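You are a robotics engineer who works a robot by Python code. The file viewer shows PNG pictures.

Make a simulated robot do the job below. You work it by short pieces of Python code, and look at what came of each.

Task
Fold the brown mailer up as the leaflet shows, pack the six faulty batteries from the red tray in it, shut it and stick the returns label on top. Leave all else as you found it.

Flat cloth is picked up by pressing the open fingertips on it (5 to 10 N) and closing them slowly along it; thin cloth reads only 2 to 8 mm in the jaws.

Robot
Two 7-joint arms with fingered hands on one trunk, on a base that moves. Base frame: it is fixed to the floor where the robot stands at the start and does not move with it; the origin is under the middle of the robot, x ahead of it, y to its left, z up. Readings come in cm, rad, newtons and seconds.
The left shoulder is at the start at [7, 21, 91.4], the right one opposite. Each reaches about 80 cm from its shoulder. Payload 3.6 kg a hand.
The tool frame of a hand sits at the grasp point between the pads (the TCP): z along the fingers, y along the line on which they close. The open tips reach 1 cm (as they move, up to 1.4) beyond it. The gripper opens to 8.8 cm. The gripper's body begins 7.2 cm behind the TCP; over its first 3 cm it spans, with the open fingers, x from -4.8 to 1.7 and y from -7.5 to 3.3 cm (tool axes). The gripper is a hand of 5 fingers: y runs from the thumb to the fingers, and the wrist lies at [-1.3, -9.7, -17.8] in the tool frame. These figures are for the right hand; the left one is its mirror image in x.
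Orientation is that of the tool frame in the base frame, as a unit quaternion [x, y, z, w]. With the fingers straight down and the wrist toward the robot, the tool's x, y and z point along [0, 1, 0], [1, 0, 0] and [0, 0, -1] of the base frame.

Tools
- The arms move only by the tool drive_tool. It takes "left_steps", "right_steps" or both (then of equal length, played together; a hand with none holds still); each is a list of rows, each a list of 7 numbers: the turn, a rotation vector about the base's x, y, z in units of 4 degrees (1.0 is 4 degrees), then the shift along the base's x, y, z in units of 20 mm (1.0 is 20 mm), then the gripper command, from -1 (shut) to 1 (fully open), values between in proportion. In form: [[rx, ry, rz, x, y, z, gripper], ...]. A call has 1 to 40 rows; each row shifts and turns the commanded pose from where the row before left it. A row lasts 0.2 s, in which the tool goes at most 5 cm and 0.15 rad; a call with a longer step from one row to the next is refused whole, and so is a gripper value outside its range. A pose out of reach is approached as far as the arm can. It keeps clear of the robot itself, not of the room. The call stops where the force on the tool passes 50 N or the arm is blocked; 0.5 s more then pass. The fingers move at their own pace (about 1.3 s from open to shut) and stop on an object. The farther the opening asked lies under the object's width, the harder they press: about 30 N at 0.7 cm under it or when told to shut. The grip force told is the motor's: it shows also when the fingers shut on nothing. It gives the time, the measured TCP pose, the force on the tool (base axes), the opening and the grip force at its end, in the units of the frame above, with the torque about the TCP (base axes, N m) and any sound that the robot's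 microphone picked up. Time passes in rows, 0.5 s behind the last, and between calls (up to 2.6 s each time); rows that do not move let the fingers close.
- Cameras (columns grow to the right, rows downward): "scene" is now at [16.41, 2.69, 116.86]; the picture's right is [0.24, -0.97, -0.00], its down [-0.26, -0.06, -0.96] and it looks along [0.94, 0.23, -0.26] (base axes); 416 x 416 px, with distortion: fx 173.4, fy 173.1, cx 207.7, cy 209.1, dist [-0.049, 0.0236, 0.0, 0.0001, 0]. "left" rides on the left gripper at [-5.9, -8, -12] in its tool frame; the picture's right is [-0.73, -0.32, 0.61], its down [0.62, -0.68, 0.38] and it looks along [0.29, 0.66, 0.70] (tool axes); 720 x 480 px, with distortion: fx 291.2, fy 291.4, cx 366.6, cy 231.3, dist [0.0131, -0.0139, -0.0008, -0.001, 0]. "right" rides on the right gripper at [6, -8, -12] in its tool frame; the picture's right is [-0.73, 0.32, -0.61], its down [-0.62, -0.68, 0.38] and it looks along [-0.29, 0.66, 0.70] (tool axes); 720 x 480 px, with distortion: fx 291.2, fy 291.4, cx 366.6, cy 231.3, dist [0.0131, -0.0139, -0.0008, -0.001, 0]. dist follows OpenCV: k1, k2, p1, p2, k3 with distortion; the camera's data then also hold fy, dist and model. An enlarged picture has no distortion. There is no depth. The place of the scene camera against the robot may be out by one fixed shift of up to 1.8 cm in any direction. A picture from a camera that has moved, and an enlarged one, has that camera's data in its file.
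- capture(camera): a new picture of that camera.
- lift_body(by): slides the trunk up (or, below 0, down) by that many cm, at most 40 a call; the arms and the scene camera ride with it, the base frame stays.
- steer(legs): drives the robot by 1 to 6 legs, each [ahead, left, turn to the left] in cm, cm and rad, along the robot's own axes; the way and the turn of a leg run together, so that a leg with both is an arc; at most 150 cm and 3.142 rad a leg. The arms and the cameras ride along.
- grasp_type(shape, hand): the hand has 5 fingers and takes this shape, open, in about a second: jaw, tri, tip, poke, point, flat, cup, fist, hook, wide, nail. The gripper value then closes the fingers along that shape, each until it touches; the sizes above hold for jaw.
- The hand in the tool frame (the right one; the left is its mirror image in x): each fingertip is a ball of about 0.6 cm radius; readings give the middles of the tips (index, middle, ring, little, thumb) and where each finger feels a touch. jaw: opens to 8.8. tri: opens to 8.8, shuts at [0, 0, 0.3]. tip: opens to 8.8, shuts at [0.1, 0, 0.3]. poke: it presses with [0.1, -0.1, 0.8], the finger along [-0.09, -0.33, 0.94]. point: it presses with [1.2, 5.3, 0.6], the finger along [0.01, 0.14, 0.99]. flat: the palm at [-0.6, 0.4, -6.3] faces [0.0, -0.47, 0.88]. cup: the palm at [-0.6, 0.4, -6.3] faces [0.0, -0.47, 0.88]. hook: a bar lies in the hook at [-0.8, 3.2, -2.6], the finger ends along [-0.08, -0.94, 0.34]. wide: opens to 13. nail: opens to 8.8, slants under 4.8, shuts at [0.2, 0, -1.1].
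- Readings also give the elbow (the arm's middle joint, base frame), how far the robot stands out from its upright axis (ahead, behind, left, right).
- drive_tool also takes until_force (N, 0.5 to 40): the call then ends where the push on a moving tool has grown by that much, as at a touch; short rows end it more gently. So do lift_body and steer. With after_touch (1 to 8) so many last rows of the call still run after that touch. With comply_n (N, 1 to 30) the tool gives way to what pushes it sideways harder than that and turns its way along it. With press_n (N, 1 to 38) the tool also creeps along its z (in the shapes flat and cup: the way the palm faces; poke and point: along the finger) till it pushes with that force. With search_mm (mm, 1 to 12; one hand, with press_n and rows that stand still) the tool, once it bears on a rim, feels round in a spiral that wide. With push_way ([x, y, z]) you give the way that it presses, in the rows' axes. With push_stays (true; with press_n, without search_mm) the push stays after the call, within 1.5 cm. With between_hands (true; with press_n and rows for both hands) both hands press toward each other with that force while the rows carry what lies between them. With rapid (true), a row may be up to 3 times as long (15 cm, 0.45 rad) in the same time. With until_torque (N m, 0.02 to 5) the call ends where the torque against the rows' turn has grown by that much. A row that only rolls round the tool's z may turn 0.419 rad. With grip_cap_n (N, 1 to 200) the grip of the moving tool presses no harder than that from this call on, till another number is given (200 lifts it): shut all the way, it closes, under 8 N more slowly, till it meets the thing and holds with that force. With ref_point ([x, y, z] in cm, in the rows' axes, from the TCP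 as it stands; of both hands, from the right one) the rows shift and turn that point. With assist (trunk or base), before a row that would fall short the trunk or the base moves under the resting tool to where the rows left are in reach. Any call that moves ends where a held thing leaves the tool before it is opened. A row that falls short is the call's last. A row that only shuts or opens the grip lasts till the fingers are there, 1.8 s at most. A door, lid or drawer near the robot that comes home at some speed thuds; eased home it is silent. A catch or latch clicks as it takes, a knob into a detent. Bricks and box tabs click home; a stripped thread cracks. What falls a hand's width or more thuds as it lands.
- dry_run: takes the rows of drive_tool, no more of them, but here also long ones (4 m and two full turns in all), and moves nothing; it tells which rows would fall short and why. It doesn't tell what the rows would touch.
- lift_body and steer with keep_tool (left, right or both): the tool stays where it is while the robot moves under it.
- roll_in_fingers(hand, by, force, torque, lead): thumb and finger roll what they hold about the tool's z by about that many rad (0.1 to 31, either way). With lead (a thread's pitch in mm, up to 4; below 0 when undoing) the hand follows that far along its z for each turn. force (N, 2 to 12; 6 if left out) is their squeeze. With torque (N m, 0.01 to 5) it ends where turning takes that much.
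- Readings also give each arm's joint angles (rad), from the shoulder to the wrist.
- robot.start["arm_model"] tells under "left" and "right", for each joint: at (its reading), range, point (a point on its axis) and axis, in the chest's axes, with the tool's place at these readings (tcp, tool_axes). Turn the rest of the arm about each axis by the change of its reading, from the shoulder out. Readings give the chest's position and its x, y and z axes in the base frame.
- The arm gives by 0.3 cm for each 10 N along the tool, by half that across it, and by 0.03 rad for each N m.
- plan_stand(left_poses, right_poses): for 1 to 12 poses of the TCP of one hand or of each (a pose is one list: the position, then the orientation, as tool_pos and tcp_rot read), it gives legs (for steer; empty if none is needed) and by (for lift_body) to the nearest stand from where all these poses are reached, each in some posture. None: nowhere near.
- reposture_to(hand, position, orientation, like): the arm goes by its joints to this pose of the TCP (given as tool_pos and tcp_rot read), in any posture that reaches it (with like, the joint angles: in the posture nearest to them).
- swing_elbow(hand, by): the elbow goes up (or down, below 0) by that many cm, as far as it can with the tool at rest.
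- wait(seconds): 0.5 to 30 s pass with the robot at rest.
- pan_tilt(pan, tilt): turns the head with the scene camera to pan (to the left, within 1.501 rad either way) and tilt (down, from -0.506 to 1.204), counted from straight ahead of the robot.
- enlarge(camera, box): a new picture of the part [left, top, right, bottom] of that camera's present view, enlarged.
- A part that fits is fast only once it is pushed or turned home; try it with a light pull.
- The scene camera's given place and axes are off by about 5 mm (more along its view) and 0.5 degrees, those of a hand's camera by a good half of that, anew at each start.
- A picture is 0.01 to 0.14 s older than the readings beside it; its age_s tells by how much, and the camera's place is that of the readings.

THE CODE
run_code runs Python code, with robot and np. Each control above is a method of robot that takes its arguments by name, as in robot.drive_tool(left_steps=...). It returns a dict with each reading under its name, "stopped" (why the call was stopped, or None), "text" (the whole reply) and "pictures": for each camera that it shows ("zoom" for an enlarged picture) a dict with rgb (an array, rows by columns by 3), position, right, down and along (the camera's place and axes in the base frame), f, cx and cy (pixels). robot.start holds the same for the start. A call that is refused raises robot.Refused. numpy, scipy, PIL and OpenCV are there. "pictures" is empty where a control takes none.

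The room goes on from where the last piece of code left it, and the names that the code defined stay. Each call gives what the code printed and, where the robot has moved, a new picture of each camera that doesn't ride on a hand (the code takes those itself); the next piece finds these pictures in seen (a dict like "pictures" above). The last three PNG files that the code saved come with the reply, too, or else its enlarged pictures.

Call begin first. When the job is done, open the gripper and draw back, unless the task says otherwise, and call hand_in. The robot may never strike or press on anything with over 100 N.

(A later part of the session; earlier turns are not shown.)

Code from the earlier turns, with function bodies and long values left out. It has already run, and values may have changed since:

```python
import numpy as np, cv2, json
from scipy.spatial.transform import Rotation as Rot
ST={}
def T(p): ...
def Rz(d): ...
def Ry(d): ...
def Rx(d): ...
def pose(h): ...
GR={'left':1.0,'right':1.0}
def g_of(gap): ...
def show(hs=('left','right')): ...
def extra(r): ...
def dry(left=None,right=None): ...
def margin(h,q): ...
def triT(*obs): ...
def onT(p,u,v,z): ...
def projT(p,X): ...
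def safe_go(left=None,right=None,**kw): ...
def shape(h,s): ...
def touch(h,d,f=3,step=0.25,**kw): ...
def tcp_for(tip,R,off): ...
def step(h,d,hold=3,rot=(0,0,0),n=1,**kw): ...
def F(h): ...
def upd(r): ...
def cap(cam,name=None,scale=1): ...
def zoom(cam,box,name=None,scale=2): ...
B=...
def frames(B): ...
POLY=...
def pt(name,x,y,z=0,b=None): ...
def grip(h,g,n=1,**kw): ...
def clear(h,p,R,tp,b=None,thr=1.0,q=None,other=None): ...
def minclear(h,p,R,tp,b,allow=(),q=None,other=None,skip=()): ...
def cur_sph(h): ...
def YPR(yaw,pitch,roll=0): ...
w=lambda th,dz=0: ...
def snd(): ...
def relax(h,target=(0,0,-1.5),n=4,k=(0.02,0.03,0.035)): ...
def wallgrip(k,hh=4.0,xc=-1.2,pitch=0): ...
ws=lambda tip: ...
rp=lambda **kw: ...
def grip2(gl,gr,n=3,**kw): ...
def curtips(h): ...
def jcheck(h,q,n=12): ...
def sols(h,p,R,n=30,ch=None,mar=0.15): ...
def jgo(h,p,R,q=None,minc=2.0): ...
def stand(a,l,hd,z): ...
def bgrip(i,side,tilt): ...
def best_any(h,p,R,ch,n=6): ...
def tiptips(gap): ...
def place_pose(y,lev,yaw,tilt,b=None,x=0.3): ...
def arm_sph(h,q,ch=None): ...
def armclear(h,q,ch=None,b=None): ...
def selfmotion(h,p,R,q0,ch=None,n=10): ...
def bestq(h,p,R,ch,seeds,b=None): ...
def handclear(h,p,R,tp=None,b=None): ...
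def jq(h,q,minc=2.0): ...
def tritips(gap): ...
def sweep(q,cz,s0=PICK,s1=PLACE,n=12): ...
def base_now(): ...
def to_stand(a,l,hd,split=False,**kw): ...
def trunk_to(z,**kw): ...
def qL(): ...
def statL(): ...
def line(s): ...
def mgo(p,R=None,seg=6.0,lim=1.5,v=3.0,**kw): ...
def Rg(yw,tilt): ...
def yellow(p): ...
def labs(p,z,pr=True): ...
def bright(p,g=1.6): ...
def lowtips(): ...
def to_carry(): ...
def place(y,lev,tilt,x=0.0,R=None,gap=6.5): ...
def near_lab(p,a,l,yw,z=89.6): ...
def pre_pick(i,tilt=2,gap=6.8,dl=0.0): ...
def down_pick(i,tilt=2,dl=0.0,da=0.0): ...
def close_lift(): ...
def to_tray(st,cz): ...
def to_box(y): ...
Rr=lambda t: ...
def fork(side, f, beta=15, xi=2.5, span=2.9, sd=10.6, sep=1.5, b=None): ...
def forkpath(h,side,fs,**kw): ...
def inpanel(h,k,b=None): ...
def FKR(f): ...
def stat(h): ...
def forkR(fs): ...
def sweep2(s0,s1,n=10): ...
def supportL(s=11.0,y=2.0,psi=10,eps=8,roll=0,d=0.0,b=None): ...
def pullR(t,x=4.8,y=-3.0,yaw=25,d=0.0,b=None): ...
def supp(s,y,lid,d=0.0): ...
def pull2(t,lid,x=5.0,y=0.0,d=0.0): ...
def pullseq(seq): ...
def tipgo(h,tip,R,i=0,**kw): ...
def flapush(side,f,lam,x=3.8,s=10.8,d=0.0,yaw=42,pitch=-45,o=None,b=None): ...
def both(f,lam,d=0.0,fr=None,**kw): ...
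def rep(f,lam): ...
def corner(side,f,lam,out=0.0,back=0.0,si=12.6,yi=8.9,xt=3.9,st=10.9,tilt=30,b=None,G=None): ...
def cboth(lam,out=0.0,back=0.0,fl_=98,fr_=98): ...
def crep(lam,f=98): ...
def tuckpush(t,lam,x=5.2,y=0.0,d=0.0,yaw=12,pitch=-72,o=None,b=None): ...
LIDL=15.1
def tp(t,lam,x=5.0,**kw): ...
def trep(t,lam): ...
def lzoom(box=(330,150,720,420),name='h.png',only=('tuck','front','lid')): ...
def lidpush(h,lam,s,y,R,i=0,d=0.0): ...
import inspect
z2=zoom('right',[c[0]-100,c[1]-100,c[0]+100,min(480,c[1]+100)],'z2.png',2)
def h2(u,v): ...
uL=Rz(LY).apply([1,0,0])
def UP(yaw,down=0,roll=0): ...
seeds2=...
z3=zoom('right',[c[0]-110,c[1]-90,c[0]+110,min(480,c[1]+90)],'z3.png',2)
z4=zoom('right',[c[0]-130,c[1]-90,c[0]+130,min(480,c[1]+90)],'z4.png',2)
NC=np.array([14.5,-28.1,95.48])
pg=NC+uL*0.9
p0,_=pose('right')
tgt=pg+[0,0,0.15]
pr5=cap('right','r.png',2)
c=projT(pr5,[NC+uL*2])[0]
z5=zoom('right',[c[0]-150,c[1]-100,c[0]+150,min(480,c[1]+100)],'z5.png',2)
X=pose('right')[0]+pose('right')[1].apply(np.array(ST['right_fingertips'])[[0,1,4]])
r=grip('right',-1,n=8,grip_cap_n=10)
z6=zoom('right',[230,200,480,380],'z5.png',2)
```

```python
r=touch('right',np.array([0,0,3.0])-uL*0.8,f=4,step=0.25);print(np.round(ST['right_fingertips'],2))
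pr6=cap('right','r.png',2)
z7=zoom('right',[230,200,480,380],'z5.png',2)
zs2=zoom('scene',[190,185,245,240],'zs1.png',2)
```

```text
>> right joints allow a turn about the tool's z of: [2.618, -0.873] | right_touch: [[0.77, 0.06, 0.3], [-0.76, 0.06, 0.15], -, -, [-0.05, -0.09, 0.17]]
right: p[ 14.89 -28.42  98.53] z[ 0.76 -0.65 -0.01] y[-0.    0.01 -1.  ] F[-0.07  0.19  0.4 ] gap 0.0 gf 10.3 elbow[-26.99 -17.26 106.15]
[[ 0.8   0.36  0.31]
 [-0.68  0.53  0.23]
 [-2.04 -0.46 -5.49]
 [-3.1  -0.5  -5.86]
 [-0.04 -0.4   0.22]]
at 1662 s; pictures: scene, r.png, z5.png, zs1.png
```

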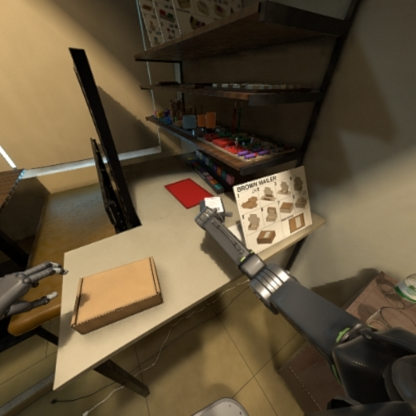

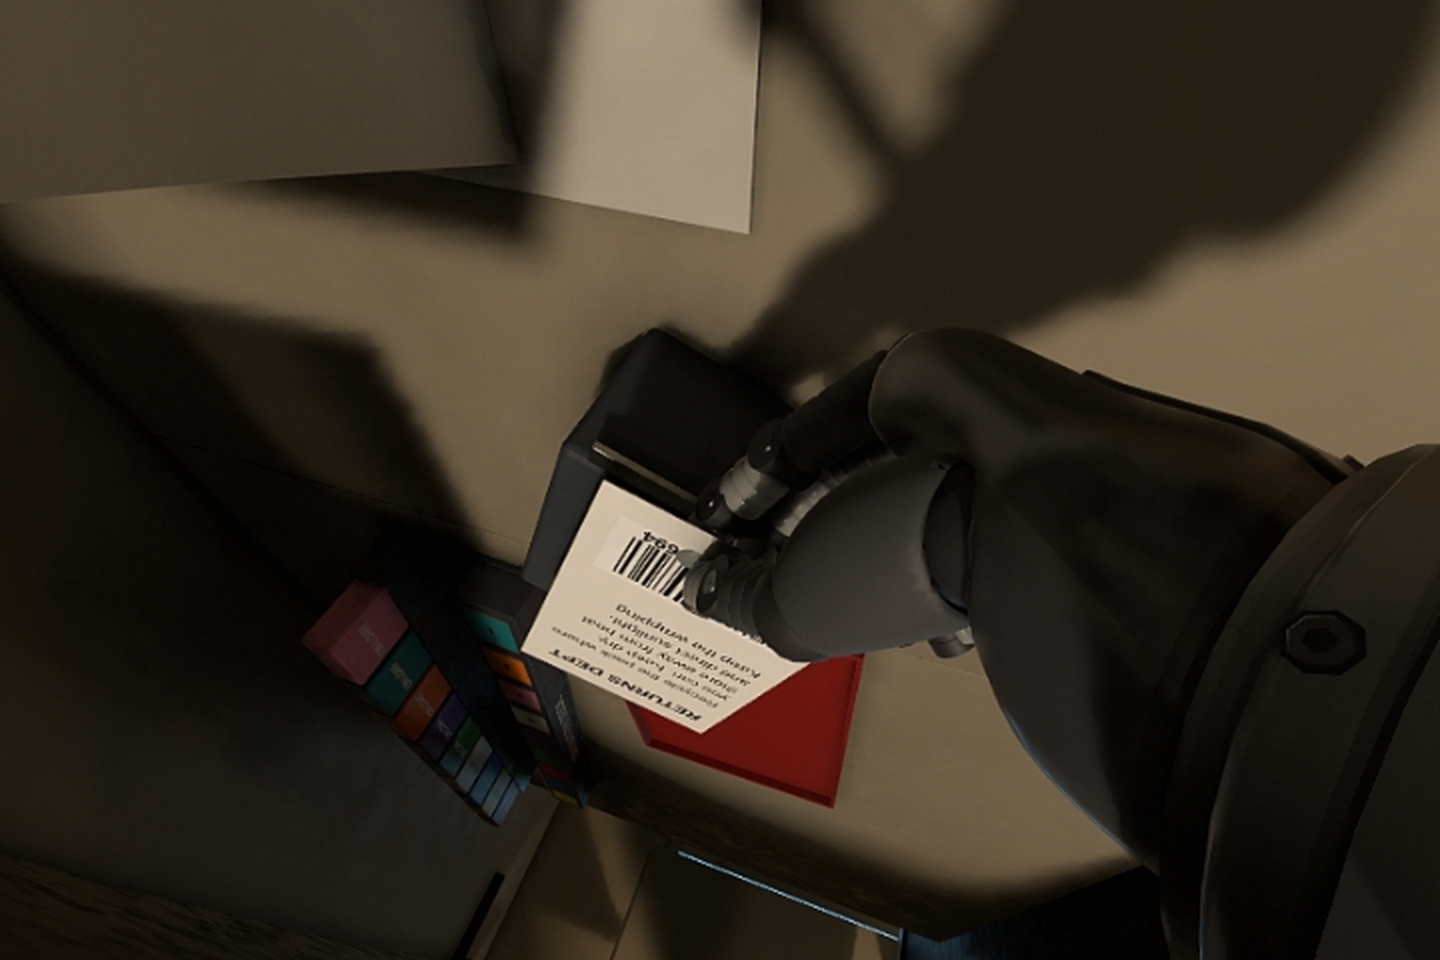

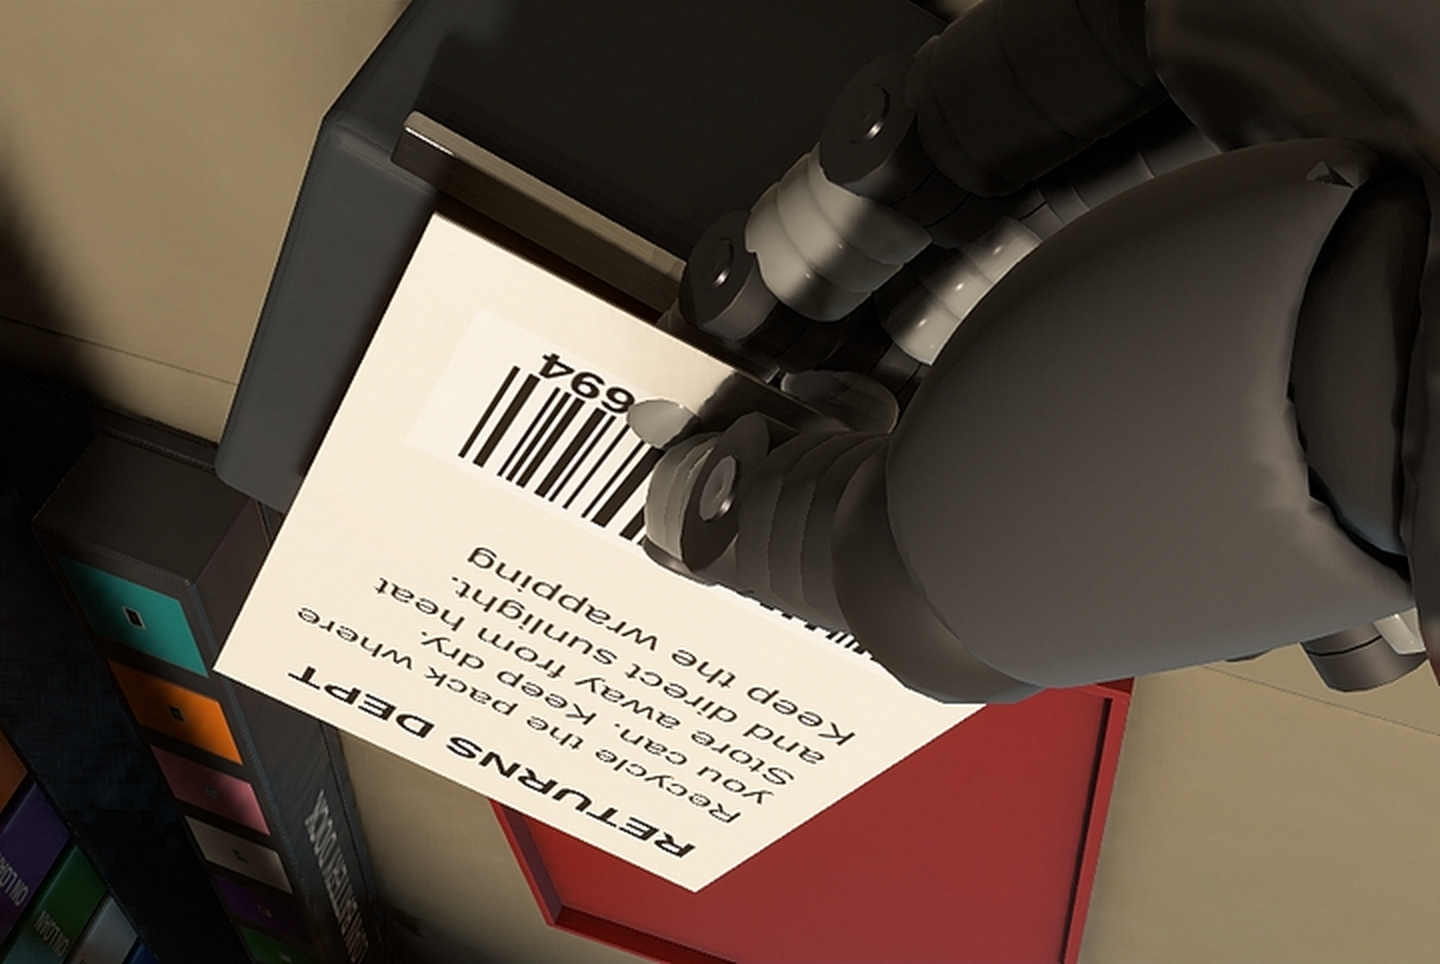

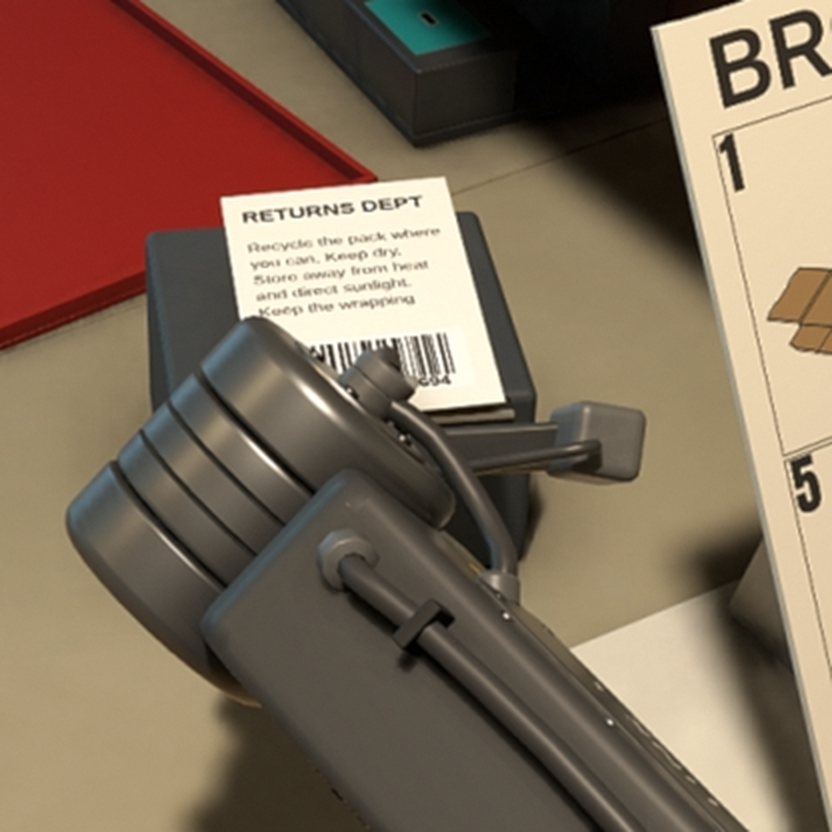

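```python
from scipy.optimize import least_squares
LW,LL=7.65,11.7
LC={'NR':(0,-LW/2,0),'NL':(0,LW/2,0),'FR':(LL,-LW/2,0),'FL':(LL,LW/2,0)}
def labfit(z,corn,edges=(),extra_obs=()):
    p,R=pose('right');R0=R.inv()*Rz(-25.5+40)*Rz(0)
    R0=UP(-40).inv()*Rz(-25.5)
    def model(x): return x[:3],Rot.from_rotvec(x[3:])*R0
    def res(x):
        t,Rl=model(x);out=[]
        w=lambda c:p+R.apply(t+Rl.apply(c))
        for k,uv in corn.items(): out+=list(projT(z,w(LC[k]))[0]-h2(*uv))
        for (k1,k2),uv in edges:
            A,Bq=projT(z,[w(LC[k1]),w(LC[k2])]);d=(Bq-A)/np.linalg.norm(Bq-A);e=np.array(h2(*uv))-A;out.append(d[0]*e[1]-d[1]*e[0])
        out.append(10*(Rl.inv().apply(np.array([0,0,0.25])-t)[2]))
        return np.array(out)
    s=least_squares(res,[0,0,-1,0,0,0]);t,Rl=model(s.x);print('res',np.round(s.fun,1))
    return t,Rl
LT,LR=labfit(z7,{'NR':(435,213),'FR':(214,668),'FL':(695,891)},[(('NR','NL'),(830,417)),(('NL','FL'),(982,705))])
p,R=pose('right');print('near-edge centre in tool',LT,'label yaw/pitch/roll',(R*LR).as_euler('ZYX',degrees=True))
print('pinch in label frame',LR.inv().apply(np.array([0,0,0.25])-LT))
for k in LC: print(k,p+R.apply(LT+LR.apply(LC[k])))
print(B,LIDL)
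for x,y in ((0,0),(LIDL,0),(LIDL/2,0),(LIDL/2,5)): print((x,y),pt('lid',x,y,0,B))
print(POLY['lid'],POLY['front'],frames(B)['front'])
```

```text
res [-0.  -0.3  0.8  0.6 -0.9 -0.5  0.1  0.2 -1. ]
near-edge centre in tool [ 0.34  0.   -1.37] label yaw/pitch/roll [-25.33  -3.    -2.79]
pinch in label frame [ 1.65 -0.08 -0.1 ]
NR [ 11.99 -31.24  98.73]
NL [ 15.27 -24.35  98.35]
FR [ 22.55 -36.24  99.34]
FL [ 25.83 -29.35  98.97]
{'a': 2.6841142612579976, 'l': 17.710162076584577, 'z': 88.23, 'yaw': -9.287696183490745, 'front': 89, 'back': 87.5, 'lid': 93.5, 'tuck': 90, 'fL': 90, 'fR': 90, 'eFL': 90, 'eFR': 90, 'eBL': 90, 'eBR': 90, 'sL': 90, 'sR': 90, 'r1L': 90, 'r2L': 90, 'r1R': 90, 'r2R': 90, 'tilt': 0} 15.1
(0, 0) [10.41 16.45 95.37]
(15.1, 0) [-4.49 18.88 95.11]
(7.55, 0) [ 2.96 17.66 95.24]
(7.55, 5) [ 3.77 22.6  95.24]
[[  0.  -10.8]
 [ 15.1 -10.8]
 [ 15.1  10.8]
 [  0.   10.8]] [(0, -11.4), (7.15, -11.4), (7.15, 11.4), (0, 11.4)] [[-0.02 -0.16  0.99 -4.74]
 [ 0.   -0.99 -0.16 18.92]
 [ 1.    0.    0.02 88.23]
 [ 0.    0.    0.    1.  ]]
at 1662 s; pictures: none, as the robot has not moved
```

```python
Q=Rz(B['yaw']);uB=Q.apply([1,0,0]);vB=Q.apply([0,1,0])
LIDC=np.array([2.96,17.66,95.1])
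def labpose(th,dz=0,du=0,dv=0,dyaw=0,droll=0):
    Rl=Q*Rz(dyaw)*Ry(th)*Rx(droll);far=LIDC+uB*(LL/2+du)+vB*(-2.2+dv)+[0,0,dz]
    nc=far-Rl.apply([LL,0,0]);Rh=Rl*LR.inv();return nc-Rh.apply(LT),Rh
tp=curtips('right')
for th in (10,13,16,20,24):
    p,R=labpose(th);print(th,p,R.apply([0,0,1]),clear('right',p,R,tp,B,thr=1.5),'| open',clear('right',p,R,tritips(1.5),B,thr=1.0))
p,R=labpose(18)
seedsR=seeds2+[list(ST['right_joint angles'])]
import time
for st in [(-51.6,13.5,-11.8,126),(-55,27,-9.3,126),(-55,35,-20,130),(-58,35,-9,130),(-55,45,-25,130),(-58,45,-15,132),(-52,40,-15,136)]:
    print(st,bestq('right',p,R,stand(*st),seedsR[1:],B))
```

```text
10 [-1.65 16.16 96.8 ] [ 0.88 -0.4  -0.24] front/f0:-0.6 front/f1:-0.6 front/f2:-0.6 front/f3:-0.6 lid/f0:-0.6 lid/f1:-0.6 lid/f2:-0.5 lid/f3:-0.2 lid/thumb:1.3 tuck/f0:-0.4 tuck/f1:-0.7 tuck/f2:-0.7 tuck/f3:-0.2 | open front/f0:-0.3 front/f1:-0.8 front/f2:-0.8 front/f3:-0.6 lid/f0:-0.7 lid/f1:-0.6 lid/f2:-0.4 lid/f3:-0.2 tuck/f0:-0.7 tuck/f1:-0.5 tuck/f2:-0.5 tuck/f3:-0.2
13 [-1.54 16.15 97.33] [ 0.87 -0.4  -0.29] front/f0:-0.5 front/f1:-0.6 front/f2:-0.6 front/f3:-0.2 lid/f0:-0.1 lid/f1:-0.6 lid/f2:-0.4 lid/f3:0.2 tuck/f0:-0.1 tuck/f1:-0.7 tuck/f2:-0.4 tuck/f3:0.2 | open front/f0:-0.3 front/f1:-0.8 front/f2:-0.8 front/f3:-0.2 lid/f0:-0.6 lid/f1:-0.6 lid/f2:-0.5 lid/f3:0.2 tuck/f0:-0.6 tuck/f1:-0.4 tuck/f2:-0.5 tuck/f3:0.2
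16 [-1.42 16.13 97.86] [ 0.85 -0.4  -0.33] front/f0:0.1 front/f1:-0.4 front/f2:0.0 front/f3:0.5 lid/f0:0.5 lid/f1:-0.2 lid/f2:0.3 lid/f3:0.9 tuck/f0:0.5 tuck/f1:-0.2 tuck/f2:0.3 tuck/f3:0.9 | open front/f0:-0.2 front/f1:-0.8 front/f2:-0.3 front/f3:0.4 lid/f0:0.1 lid/f1:-0.4 lid/f2:0.0 lid/f3:0.8 tuck/f0:0.1 tuck/f1:-0.4 tuck/f2:0.0 tuck/f3:0.8
20 [-1.2  16.09 98.54] [ 0.83 -0.39 -0.4 ] front/f0:1.1 front/f1:0.5 front/f2:1.0 front/f3:1.5 lid/f0:1.4 lid/f1:0.7 lid/f2:1.2 tuck/f0:1.4 tuck/f1:0.7 tuck/f2:1.2 | open front/f0:0.6 front/f1:0.1 front/f2:0.6 lid/f0:1.0 lid/f1:0.4 lid/f2:0.9 tuck/f1:0.4 tuck/f2:0.9
24 [-0.94 16.05 99.21] [ 0.8  -0.39 -0.46] front/f1:1.4 | open 
(-51.6, 13.5, -11.8, 126) (-9, None, None, None)
(-55, 27, -9.3, 126) (2.7, 0.27, (15.8, 'front0'), array([ 1.77,  0.04, -2.22,  1.64,  1.18, -1.14, -1.12]))
(-55, 35, -20, 130) (3.3, 0.33, (15.8, 'front0'), array([ 1.66,  0.01, -2.24,  1.51,  1.07, -1.02, -1.29]))
(-58, 35, -9, 130) (3.4, 0.34, (15.8, 'front0'), array([ 1.65,  0.25, -2.22,  1.57,  1.02, -1.06, -1.26]))
(-55, 45, -25, 130) (4.3, 0.43, (15.8, 'front0'), array([ 1.57,  0.2 , -2.12,  1.47,  0.98, -0.98, -1.55]))
(-58, 45, -15, 132) (4.0, 0.4, (15.8, 'front0'), array([ 1.49,  0.39, -2.06,  1.47,  0.9 , -1.01, -1.54]))
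(-52, 40, -15, 136) (3.2, 0.32, (15.8, 'front0'), array([ 1.51,  0.29, -2.24,  1.65,  0.78, -1.05, -1.19]))
at 1662 s; pictures: none, as the robot has not moved
```

```python
p,R=pose('right')
safe_go(right=[(p+[-1.5,2,3],R),(np.array([13,-18,105.]),UP(-28,8))],v=1.2,w=0.06,hold=2);stat('right')
upd(robot.pan_tilt(pan=0.9,tilt=0.8));cap('scene','s.png',2)
pP,RP=labpose(22)
tipL=LIDC+uB*(LL/2-1.5)+vB*(-2.2)+[0,0,1.2]
seedsL=[list(ST['left_joint angles']),[0.5,0.5,0.3,1.5,-2.3,1,1],[0.3,0.8,0.3,1.8,0.5,-0.5,2.0]]
for st in [(-56,38,-20,132),(-56,45,-28,134),(-60,42,-20,136),(-56,38,-28,138)]:
    ch2=stand(*st);print(st)
    qs=selfmotion('right',pP,RP,[0.8,0.1,-0.5,1.4,0,-1.1,-2.2],ch2)
    qs=sorted(qs,key=lambda q:q[2]);print('   R',[(round(q[2],1),round(margin('right',q),2)) for q in qs[::2]])
    for yaw in (-55,-75):
        RL=YPR(yaw,-35);print('   L',yaw,bestq('left',tcp_for(tipL,RL,[-0.23,0.39,0.46]),RL,ch2,seedsL[:1],B))
```

```text
>> right joints allow a turn about the tool's z of: [1.222, -0.524] | right_touch: [[0.76, 0.0, 0.32], [-0.64, 0.15, 0.17], -, -, [0.02, -0.06, 0.18]]
right: p[ 13.3  -17.84 104.97] z[ 0.88 -0.46 -0.13] y[-0.12  0.06 -0.99] F[-0.33  0.94 -0.2 ] gap 0.0 gf 9.8 elbow[-27.27 -10.71 104.38]
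   right off by [ 0.3   0.16 -0.03] 0.4 deg
   right q [ 0.7  -0.06 -0.23  1.43 -0.27 -1.41 -2.67] margin -0.0 elbow [-27.27 -10.71 104.38] arm (16.2, 'table6') hand (9, '')
(-56, 38, -20, 132)
   R [(np.float64(-2.6), 0.0), (np.float64(-2.6), 0.0), (np.float64(-2.3), 0.25), (np.float64(-2.1), 0.32), (np.float64(-1.8), 0.15), (np.float64(-1.5), 0.01), (np.float64(-1.5), 0.0), (np.float64(-1.5), 0.0), (np.float64(-1.5), 0.0), (np.float64(-1.5), 0.0), (np.float64(-1.5), 0.0)]
   L -55 (5.7, 0.57, (5.9, 'front0'), array([ 1.24,  0.33, -1.95,  1.12,  2.29,  0.35, -0.7 ]))
   L -75 (6.3, 0.63, (7.1, 'lid0'), array([ 0.9 ,  0.24, -1.03,  0.78,  2.24, -0.5 , -1.5 ]))
(-56, 45, -28, 134)
   R [(np.float64(-2.4), 0.17), (np.float64(-2.1), 0.44), (np.float64(-1.8), 0.33), (np.float64(-1.6), 0.19), (np.float64(-1.3), 0.09), (np.float64(-1.0), 0.02), (np.float64(-0.9), 0.0), (np.float64(-0.9), 0.0), (np.float64(-0.9), 0.0), (np.float64(-0.9), 0.0), (np.float64(-0.9), 0.0)]
   L -55 (5.2, 0.52, (5.9, 'front0'), array([ 1.18,  0.3 , -1.91,  0.97,  2.34,  0.37, -0.73]))
   L -75 (5.7, 0.57, (7.1, 'lid0'), array([ 0.88,  0.17, -0.89,  0.61,  2.22, -0.48, -1.6 ]))
(-60, 42, -20, 136)
   R [(np.float64(-2.2), 0.36), (np.float64(-1.9), 0.39), (np.float64(-1.6), 0.26), (np.float64(-1.3), 0.16), (np.float64(-1.0), 0.09), (np.float64(-0.7), 0.05), (np.float64(-0.5), 0.06), (np.float64(-0.2), 0.08), (np.float64(-0.1), 0.0), (np.float64(-0.1), 0.0), (np.float64(-0.1), 0.0)]
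   L -55 (-9, None, None, None)
   L -75 (-9, None, None, None)
(-56, 38, -28, 138)
   R [(np.float64(-2.2), 0.23), (np.float64(-2.0), 0.32), (np.float64(-1.7), 0.25), (np.float64(-1.4), 0.15), (np.float64(-1.1), 0.09), (np.float64(-0.9), 0.07), (np.float64(-0.6), 0.09), (np.float64(-0.4), 0.0), (np.float64(-0.4), 0.0), (np.float64(-0.4), 0.0), (np.float64(-0.4), 0.0)]
   L -55 (5.9, 0.84, (5.9, 'front0'), array([ 0.79,  0.46, -1.29,  1.06,  2.03,  0.17, -0.98]))
   L -75 (6.8, 0.68, (7.1, 'lid0'), array([ 0.7 ,  0.27, -0.68,  0.71,  2.11, -0.58, -1.67]))
at 1667 s; pictures: scene, s.png
```

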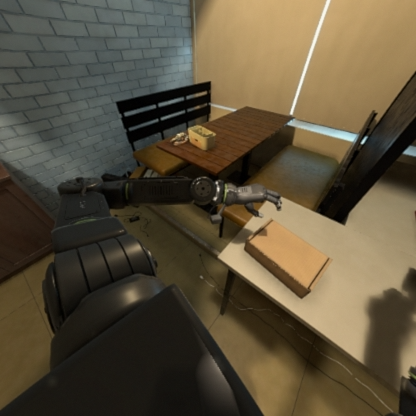

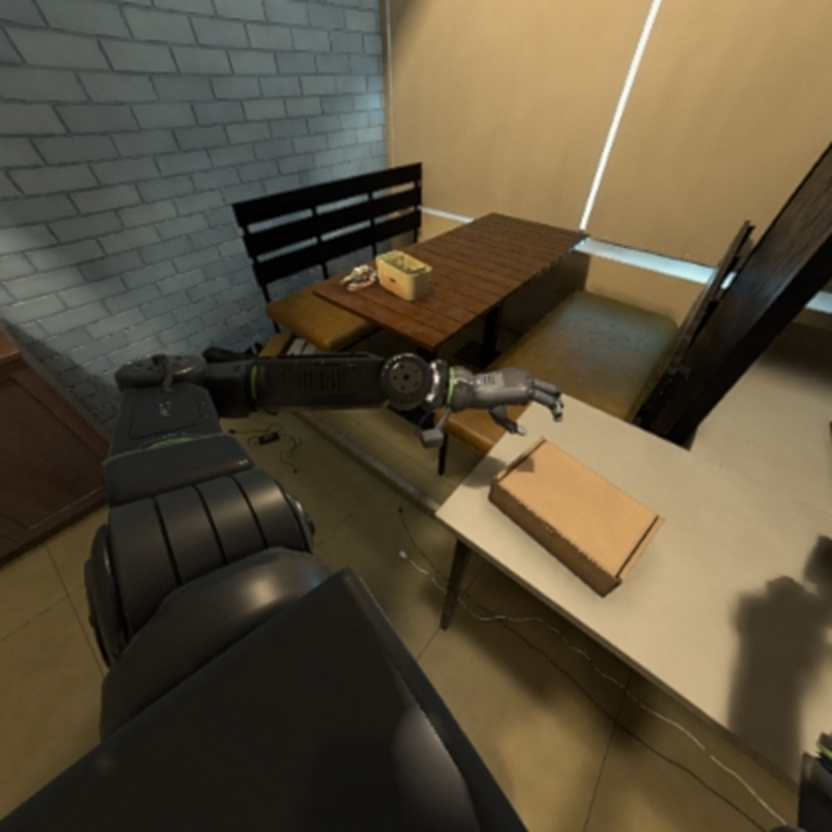

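```python
upd(robot.pan_tilt(pan=-0.1,tilt=0.7))
r=upd(robot.swing_elbow(hand='right',by=22));extra(r);show(['right']);stat('right')
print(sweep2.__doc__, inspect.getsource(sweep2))
zoom('right',[230,200,480,380],'z5.png',1)
```

```text
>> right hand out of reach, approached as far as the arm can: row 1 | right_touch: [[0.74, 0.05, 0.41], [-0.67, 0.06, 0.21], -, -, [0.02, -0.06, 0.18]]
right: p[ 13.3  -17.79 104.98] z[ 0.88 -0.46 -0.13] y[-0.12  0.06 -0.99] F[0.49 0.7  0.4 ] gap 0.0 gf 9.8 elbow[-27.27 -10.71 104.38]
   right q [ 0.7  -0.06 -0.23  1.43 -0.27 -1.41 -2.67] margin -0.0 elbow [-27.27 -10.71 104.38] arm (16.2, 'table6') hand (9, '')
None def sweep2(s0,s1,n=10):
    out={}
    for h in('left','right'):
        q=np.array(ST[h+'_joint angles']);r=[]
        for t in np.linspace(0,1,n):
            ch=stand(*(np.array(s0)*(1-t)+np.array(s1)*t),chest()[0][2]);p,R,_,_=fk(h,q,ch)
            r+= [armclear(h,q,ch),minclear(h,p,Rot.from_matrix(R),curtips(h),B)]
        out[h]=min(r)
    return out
at 1669 s; pictures: scene, z5.png
```

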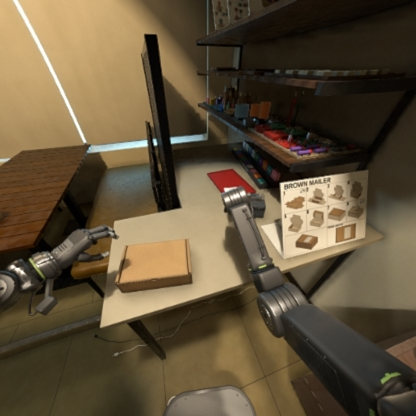

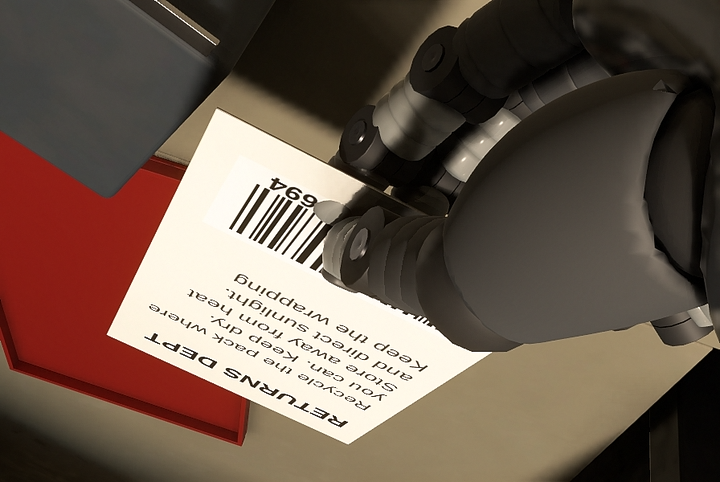

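```python
p,R=pose('right')
safe_go(right=(np.array([14,-18,106.]),UP(-24,-12)),v=1.2,w=0.05,hold=2);stat('right')
r=upd(robot.swing_elbow(hand='right',by=24));extra(r);show(['right']);stat('right')
print(sweep2(base_now(),(-56,45,-28)))
_=zoom('right',[230,200,480,380],'z5.png',1)
```

```text
>> right joints allow a turn about the tool's z of: [5.061, -1.92] | right_touch: [[0.7, 0.17, 0.36], [-0.77, 0.08, 0.2], -, -, [-0.02, 0.15, 0.27]]
right: p[ 13.62 -18.07 106.08] z[ 0.9  -0.39  0.21] y[ 0.19 -0.08 -0.98] F[ 0.1  -0.28  1.2 ] gap 0.0 gf 9.5 elbow[-30.41 -15.89 102.59]
   right off by [-0.38 -0.07  0.08] 0.4 deg
   right q [ 0.61  0.16 -0.47  1.52 -0.3  -1.1  -2.41] margin 0.32 elbow [-30.41 -15.89 102.59] arm (15.0, 'table4') hand (9, '')
  >> right_touch: [[0.81, 0.13, 0.28], [-0.7, 0.1, 0.26], -, -, [-0.03, 0.11, 0.28]]
right: p[ 13.64 -18.09 106.03] z[ 0.9  -0.39  0.21] y[ 0.19 -0.08 -0.98] F[0.  0.  0.1] gap 0.0 gf 9.8 elbow[-23.2  -25.35 126.9 ]
   right q [ 1.65  0.45 -2.16  1.51  0.34 -1.06 -1.16] margin 0.35 elbow [-23.2  -25.35 126.9 ] arm (16.6, 'leaflet2') hand (9, '')
{'left': (9, ''), 'right': (7.25, 'sR/palm')}
at 1673 s; pictures: scene, z5.png
```

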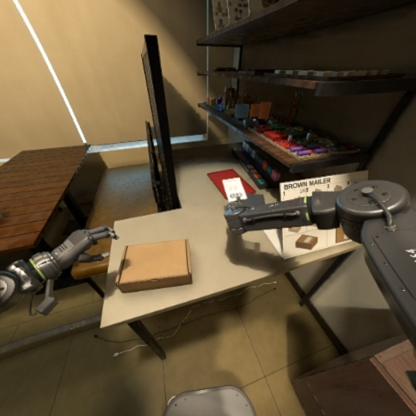

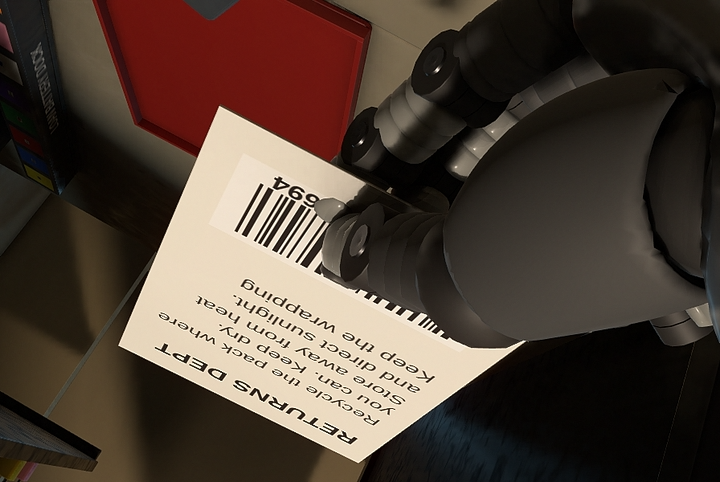

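```python
trunk_to(133)
to_stand(-56,45,-28,split=True)
show();stat('right');stat('left')
upd(robot.pan_tilt(pan=0.0,tilt=0.75))
z8=zoom('right',[230,200,480,380],'z5.png',2)
cap('scene','s.png',2);
```

```text
chest [-51.42  13.6  133.01] None
base [-56.28  45.4  -27.76] chest [-55.83  45.24 132.83] stopped None
left: p[ -3.35  44.16 116.92] z[ 0.26 -0.66 -0.7 ] y[ 0.26 -0.65  0.71] F[ 0.58 -0.43  0.3 ] gap 4.11 gf 0.1 elbow[-26.18  86.48 124.87]
right: p[ -2.01  -3.14 112.96] z[ 0.75 -0.63  0.21] y[ 0.16 -0.13 -0.98] F[ 0.17 -0.79  0.2 ] gap 0.0 gf 9.7 elbow[-39.51   0.08 134.02]
   right q [ 1.66  0.45 -2.17  1.51  0.35 -1.06 -1.16] margin 0.35 elbow [-39.51   0.08 134.02] arm (21.3, 'front0') hand (9, '')
   left q [-0.33  1.31  0.1   2.2   2.16 -0.16 -0.94] margin 0.31 elbow [-26.18  86.48 124.87] arm (38.6, 'front0') hand (9, '')
at 1679 s; pictures: scene, z5.png, s.png
```

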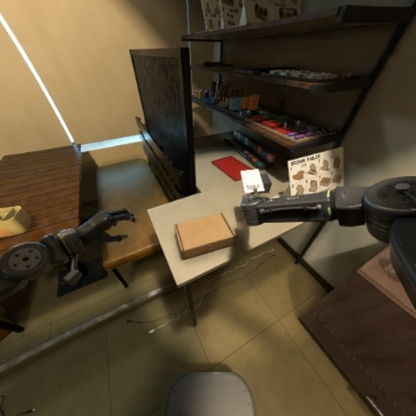

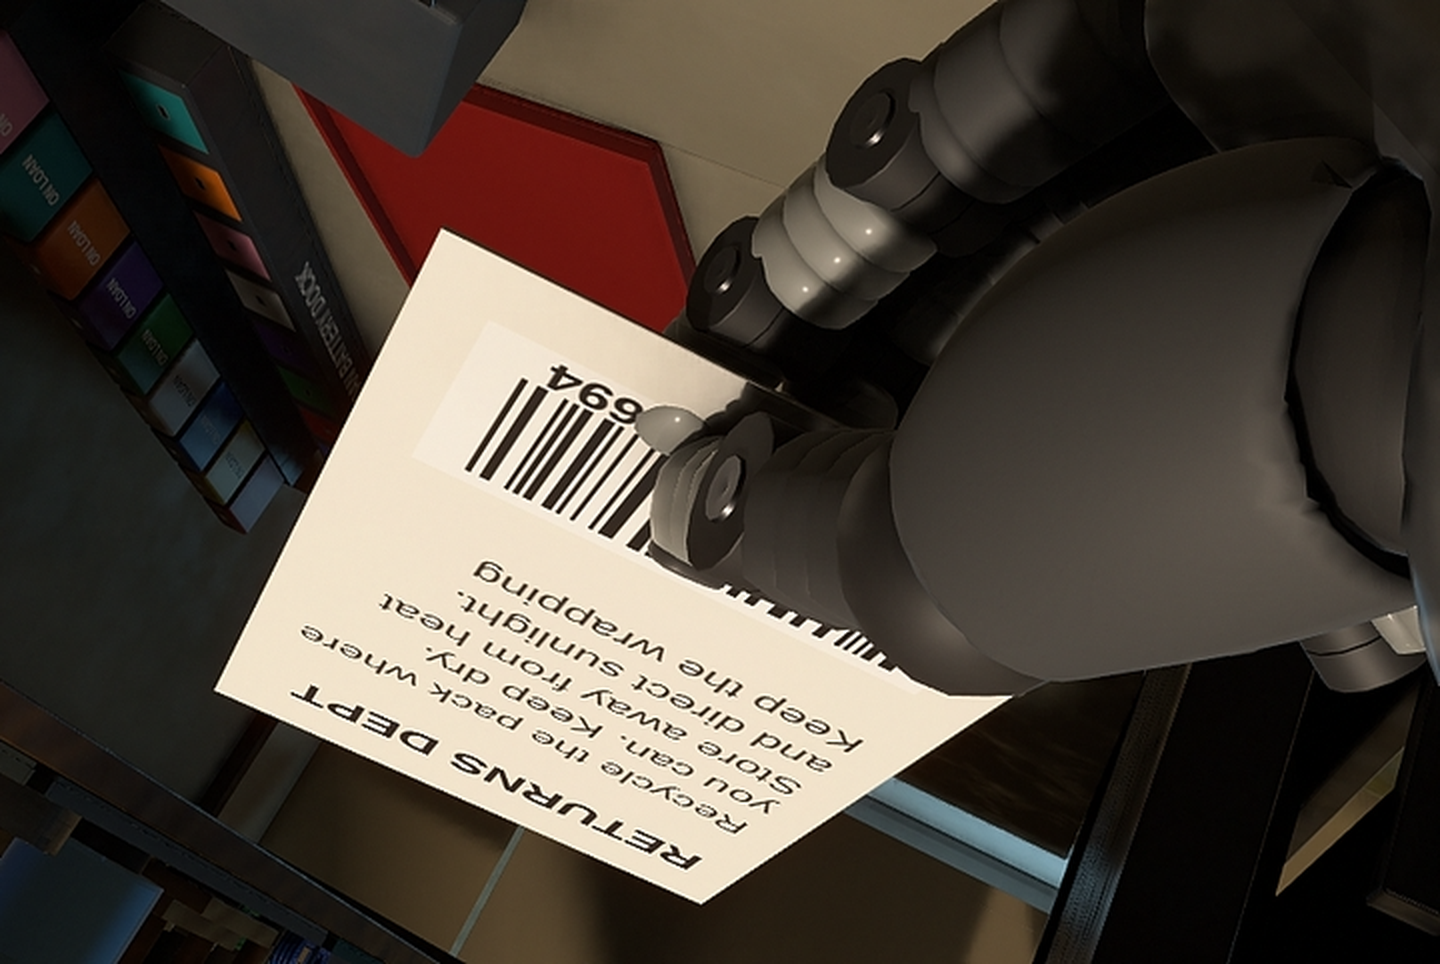

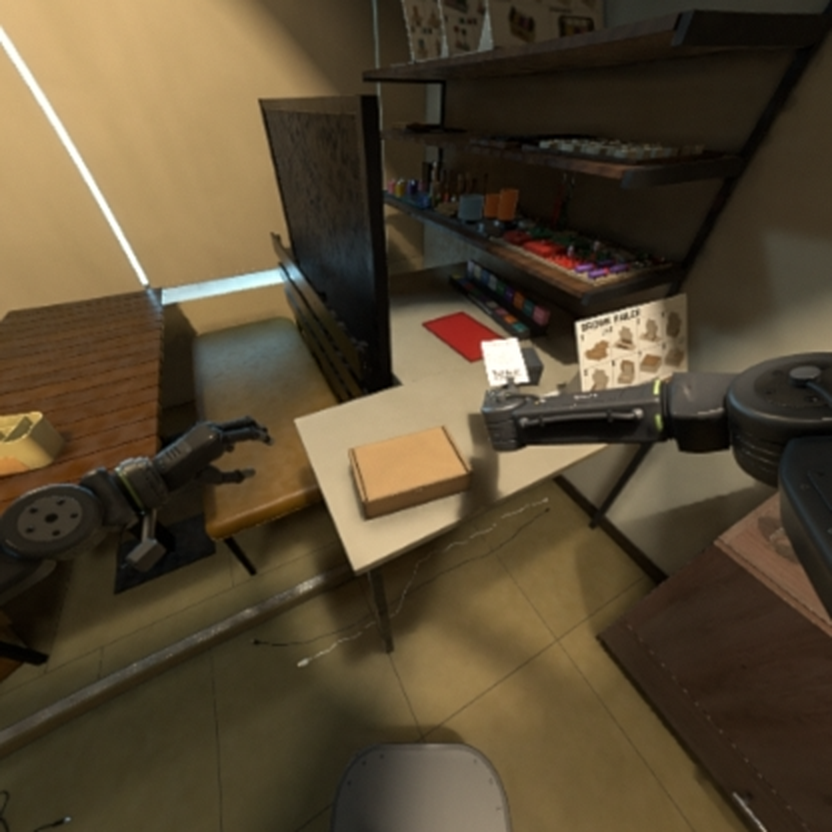

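```python
zb=zoom('scene',[165,200,245,280],'zb.png',2)
LT,LR=labfit(z8,{'NR':(441,229),'FR':(215,689),'FL':(702,904)},[(('NR','NL'),(830,415)),(('NL','FL'),(1010,697))])
print(LT,(UP(-40)*LR).as_euler('ZYX',degrees=True),LR.inv().apply(np.array([0,0,0.25])-LT))
pP,RP=labpose(22,dz=6)
p,R=pose('right')
mid=(np.array([-1.5,8,108.]),UP(-30,5))
print(dry(right=[mid,(pP,RP)])['text'][:300])
safe_go(right=[mid,(pP,RP)],v=1.5,w=0.06,hold=2);stat('right')
pr7=cap('right','r.png',2)
```

```text
res [ 0.7 -1.4  1.   1.3 -0.7 -1.  -1.3 -0.5 -3. ]
[ 0.16 -0.16 -1.38] [-24.8   -4.41  -4.21] [ 1.6  -0.25 -0.3 ]
every row is in reach
right fingertips at the last pose, as now bent (base frame): [[74.1, 2.2, 104.3], [73.1, 3.2, 104.1], [68.6, 0.8, 107.5], [67.7, 1.3, 107.7], [73.7, 3.0, 105.0]]
every row is in reach
right fingertips at the last pose, as now bent (base frame): [[74.1, 2.2, 104.3], [73.1, 3.2, 104.1], [68.6, 0.8, 107.5], [67.7, 1.3, 107.7], [73.7, 3.0, 105.0]]
  >> right joints allow a turn about the tool's z of: [2.618, -1.396] | right_touch: [[0.65, 0.03, 0.32], [-0.67, 0.07, 0.14], -, -, [-0.18, 0.0, 0.19]]
right: p[ -1.34  15.93 104.66] z[ 0.8  -0.39 -0.45] y[-0.43  0.15 -0.89] F[ 0.14 -0.69  0.2 ] gap 0.0 gf 10.0 elbow[-33.72   7.17 132.71]
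   right q [ 1.62  0.15 -2.01  1.39  1.2  -1.06 -1.78] margin 0.36 elbow [-33.72   7.17 132.71] arm (22.7, 'front0') hand (6.8, 'front/f1')
at 1683 s; pictures: scene, zb.png, r.png
```

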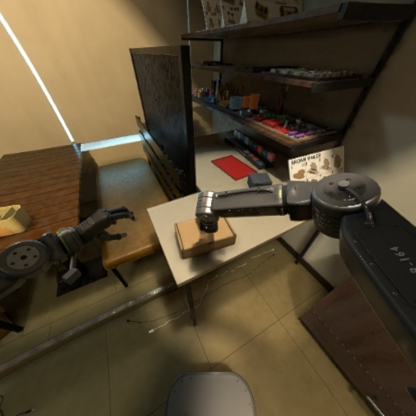

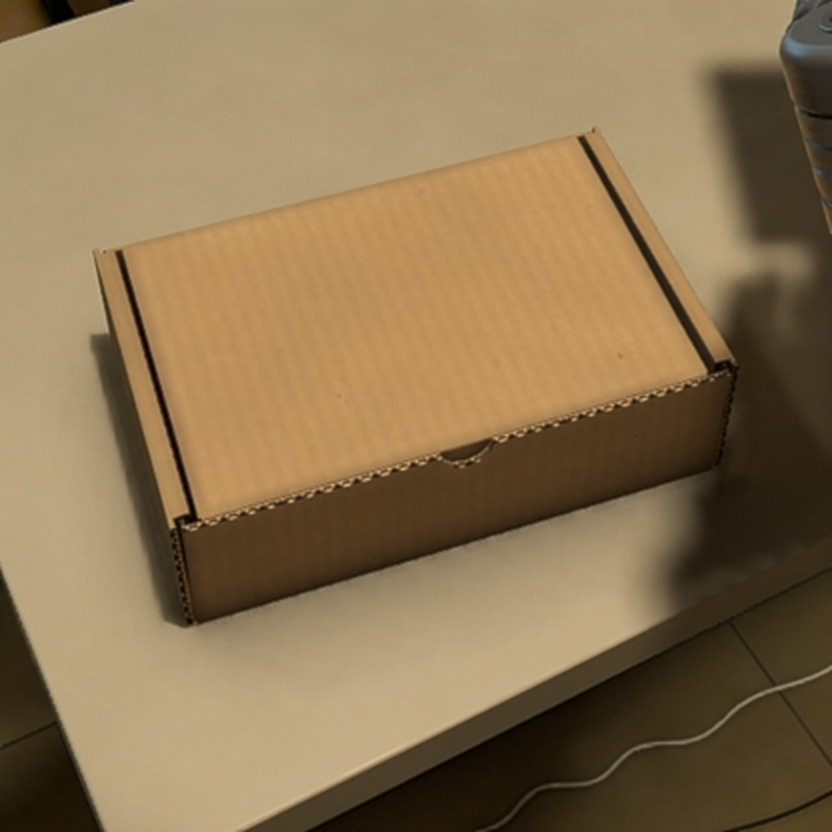

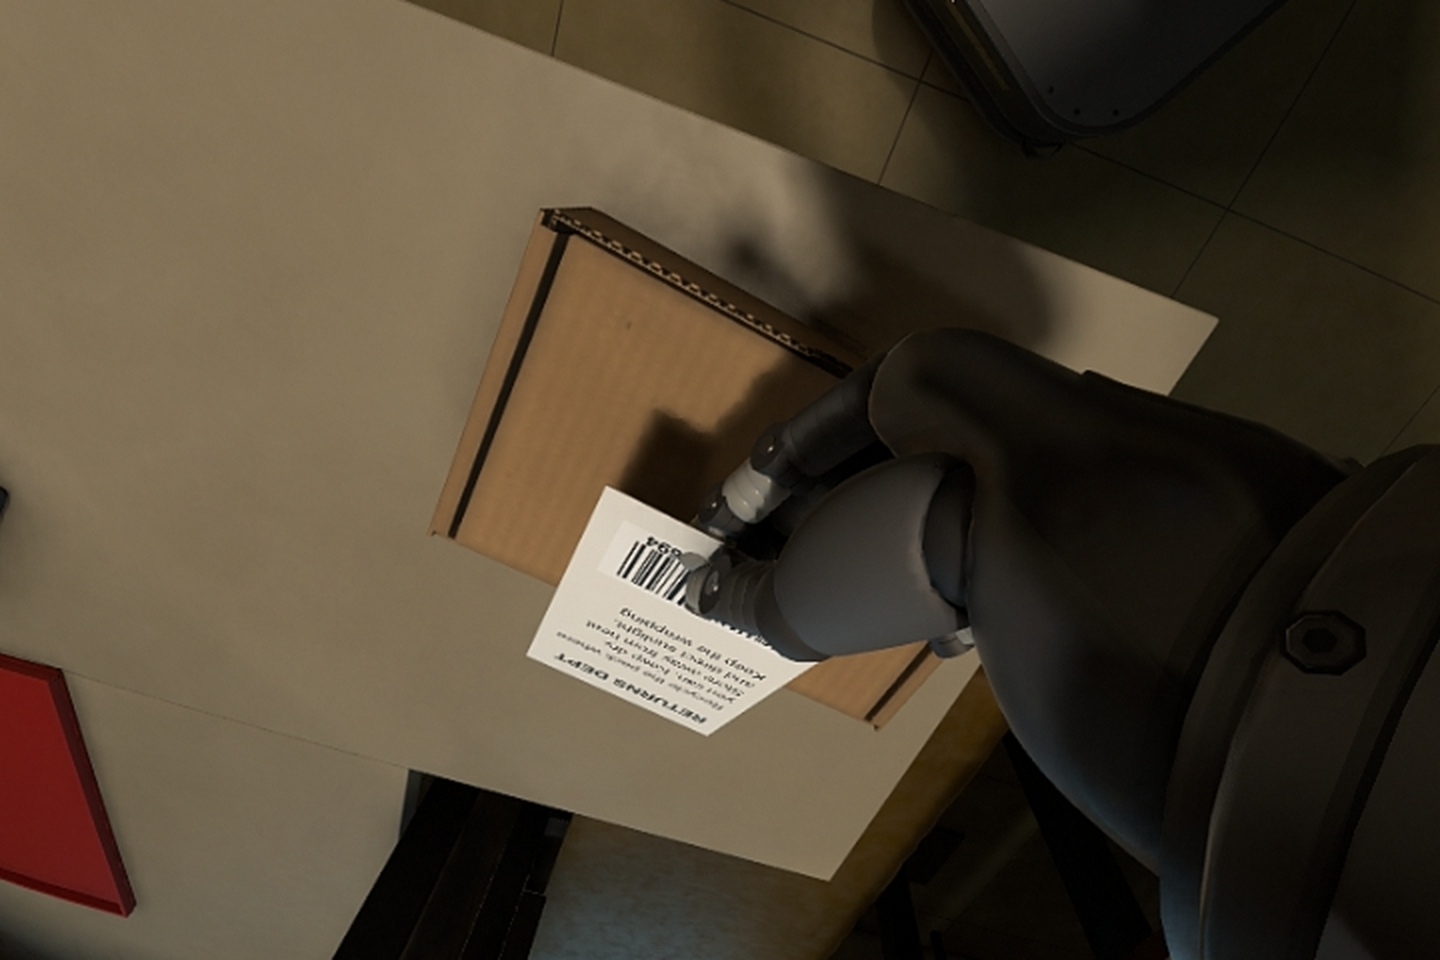

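```python
for k,uv,z in (('lid FR',(569,236),95.1),('lid BR',(457,539),95.2),('lid BL',(866,719),95.2),('box FR',(541,209),95.4),('box BR',(430,535),95.4),('box BL',(877,729),95.4)):
    X=onT(pr7,*h2(*uv),z);print(k,X,Q.inv().apply(X-LIDC))
for k,uv,z in (('lid FL',(198,516),95.1),('lid FR',(708,374),95.1),('lid BR',(575,138),95.2),('lid BL',(124,250),95.2)):
    X=onT(zb,*h2(*uv),z);print('scene',k,X,Q.inv().apply(X-LIDC))
shape('left','poke');print(ST['left_fingertips'],GR)
RL=YPR(-70,-35);offL=np.array(ST['left_fingertips'][0])
tip0=LIDC+uB*(LL/2-1.2)+vB*7+[0,0,9]
pL=tcp_for(tip0,RL,offL)
print(dry(left=(pL,RL))['text'][:300],minclear('left',pL,RL,curtips('left'),B,other=cur_sph('right')))
```

```text
lid FR [-6.65  7.68 95.1 ] [ -7.87 -11.4    0.  ]
lid BR [ 7.8   5.56 95.2 ] [  6.73 -11.16   0.1 ]
lid BL [11.09 27.35 95.2 ] [ 6.46 10.88  0.1 ]
box FR [-7.24  6.63 95.4 ] [ -8.29 -12.53   0.3 ]
box BR [ 7.87  4.43 95.4 ] [  6.98 -12.27   0.3 ]
box BL [11.33 28.04 95.4 ] [ 6.59 11.59  0.3 ]
scene lid FL [-2.84 28.93 95.1 ] [-7.54 10.18  0.  ]
scene lid FR [-6.36  7.46 95.1 ] [ -7.55 -11.57   0.  ]
scene lid BR [ 8.25  5.17 95.2 ] [  7.24 -11.48   0.1 ]
scene lid BL [11.54 26.6  95.2 ] [ 7.02 10.21  0.1 ]
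[[-0.13, 0.29, 0.38], [0.81, -0.28, -3.57], [2.08, -0.57, -4.2], [3.02, -0.72, -4.69], [-0.93, 0.15, -3.11]] {'left': 1.0, 'right': -1.0}
every row is in reach
left fingertips at the last pose, as now bent (base frame): [[69.4, 14.7, 104.2], [66.6, 15.5, 107.1], [66.0, 16.8, 107.4], [65.6, 17.8, 107.8], [67.3, 13.7, 106.9]]
every row is in reach
left fingertips at the last pose, as now bent (base frame): [[69.4, 14.7, 104.2], [66.6, 15.5, 107.1], [66.0, 16.8, 107.4], [65.6, 17.8, 107.8], [67.3, 13.7, 106.9]] (8.1, 'lid/f0')
at 1684 s; pictures: scene
```

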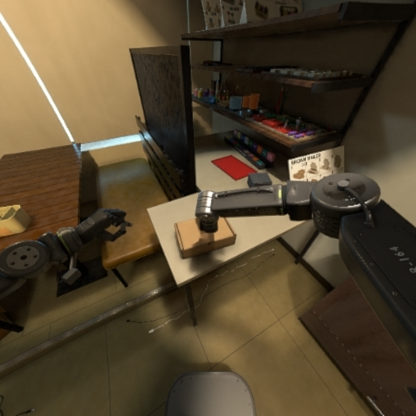

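```python
LIDC=LIDC+Q.apply([-0.55,-0.3,0]);B['a']+=Q.apply([-0.55,-0.3,0])[0];B['l']+=Q.apply([-0.55,-0.3,0])[1];B['yaw']=-8.6
Q=Rz(B['yaw']);uB=Q.apply([1,0,0]);vB=Q.apply([0,1,0])
tip0=LIDC+uB*(LL/2-1.2)+vB*6+[0,0,6]
pL=tcp_for(tip0,RL,offL)
pP,RP=labpose(22,dz=1.5)
safe_go(left=(pL,RL),right=(pP,RP),v=2,w=0.08,hold=3);stat('left');stat('right')
pr8=cap('right','r.png',2);pl8=cap('left','l.png',2)
z9=zoom('right',[200,130,500,400],'z5.png',2)
```

```text
>> left joints allow a turn about the tool's z of: [1.047, 0.0] | right joints allow a turn about the tool's z of: [2.793, -1.396] | right_touch: [[0.7, 0.12, 0.27], [-0.66, 0.09, 0.25], -, -, [0.02, -0.06, 0.33]]
left: p[  7.9   23.31 101.34] z[ 0.2  -0.54 -0.82] y[ 0.28 -0.77  0.58] F[0.22 0.29 0.2 ] gap 0.0 gf 0.1 elbow[-14.45  63.73 116.31]
right: p[ -1.61  15.66 100.21] z[ 0.81 -0.38 -0.45] y[-0.43  0.14 -0.89] F[-0.09 -0.35  0.  ] gap 0.0 gf 10.2 elbow[-33.36   7.53 129.94]
   left q [ 0.85  0.59 -1.07  1.24  1.85 -0.26 -0.9 ] margin 0.99 elbow [-14.45  63.73 116.31] arm (15.5, 'lid0') hand (5.11, 'lid/f0')
   right q [ 1.53  0.13 -2.05  1.33  1.12 -0.99 -1.76] margin 0.42 elbow [-33.36   7.53 129.94] arm (18.3, 'front0') hand (2.39, 'front/f1')
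at 1689 s; pictures: scene, r.png, l.png, z5.png
```

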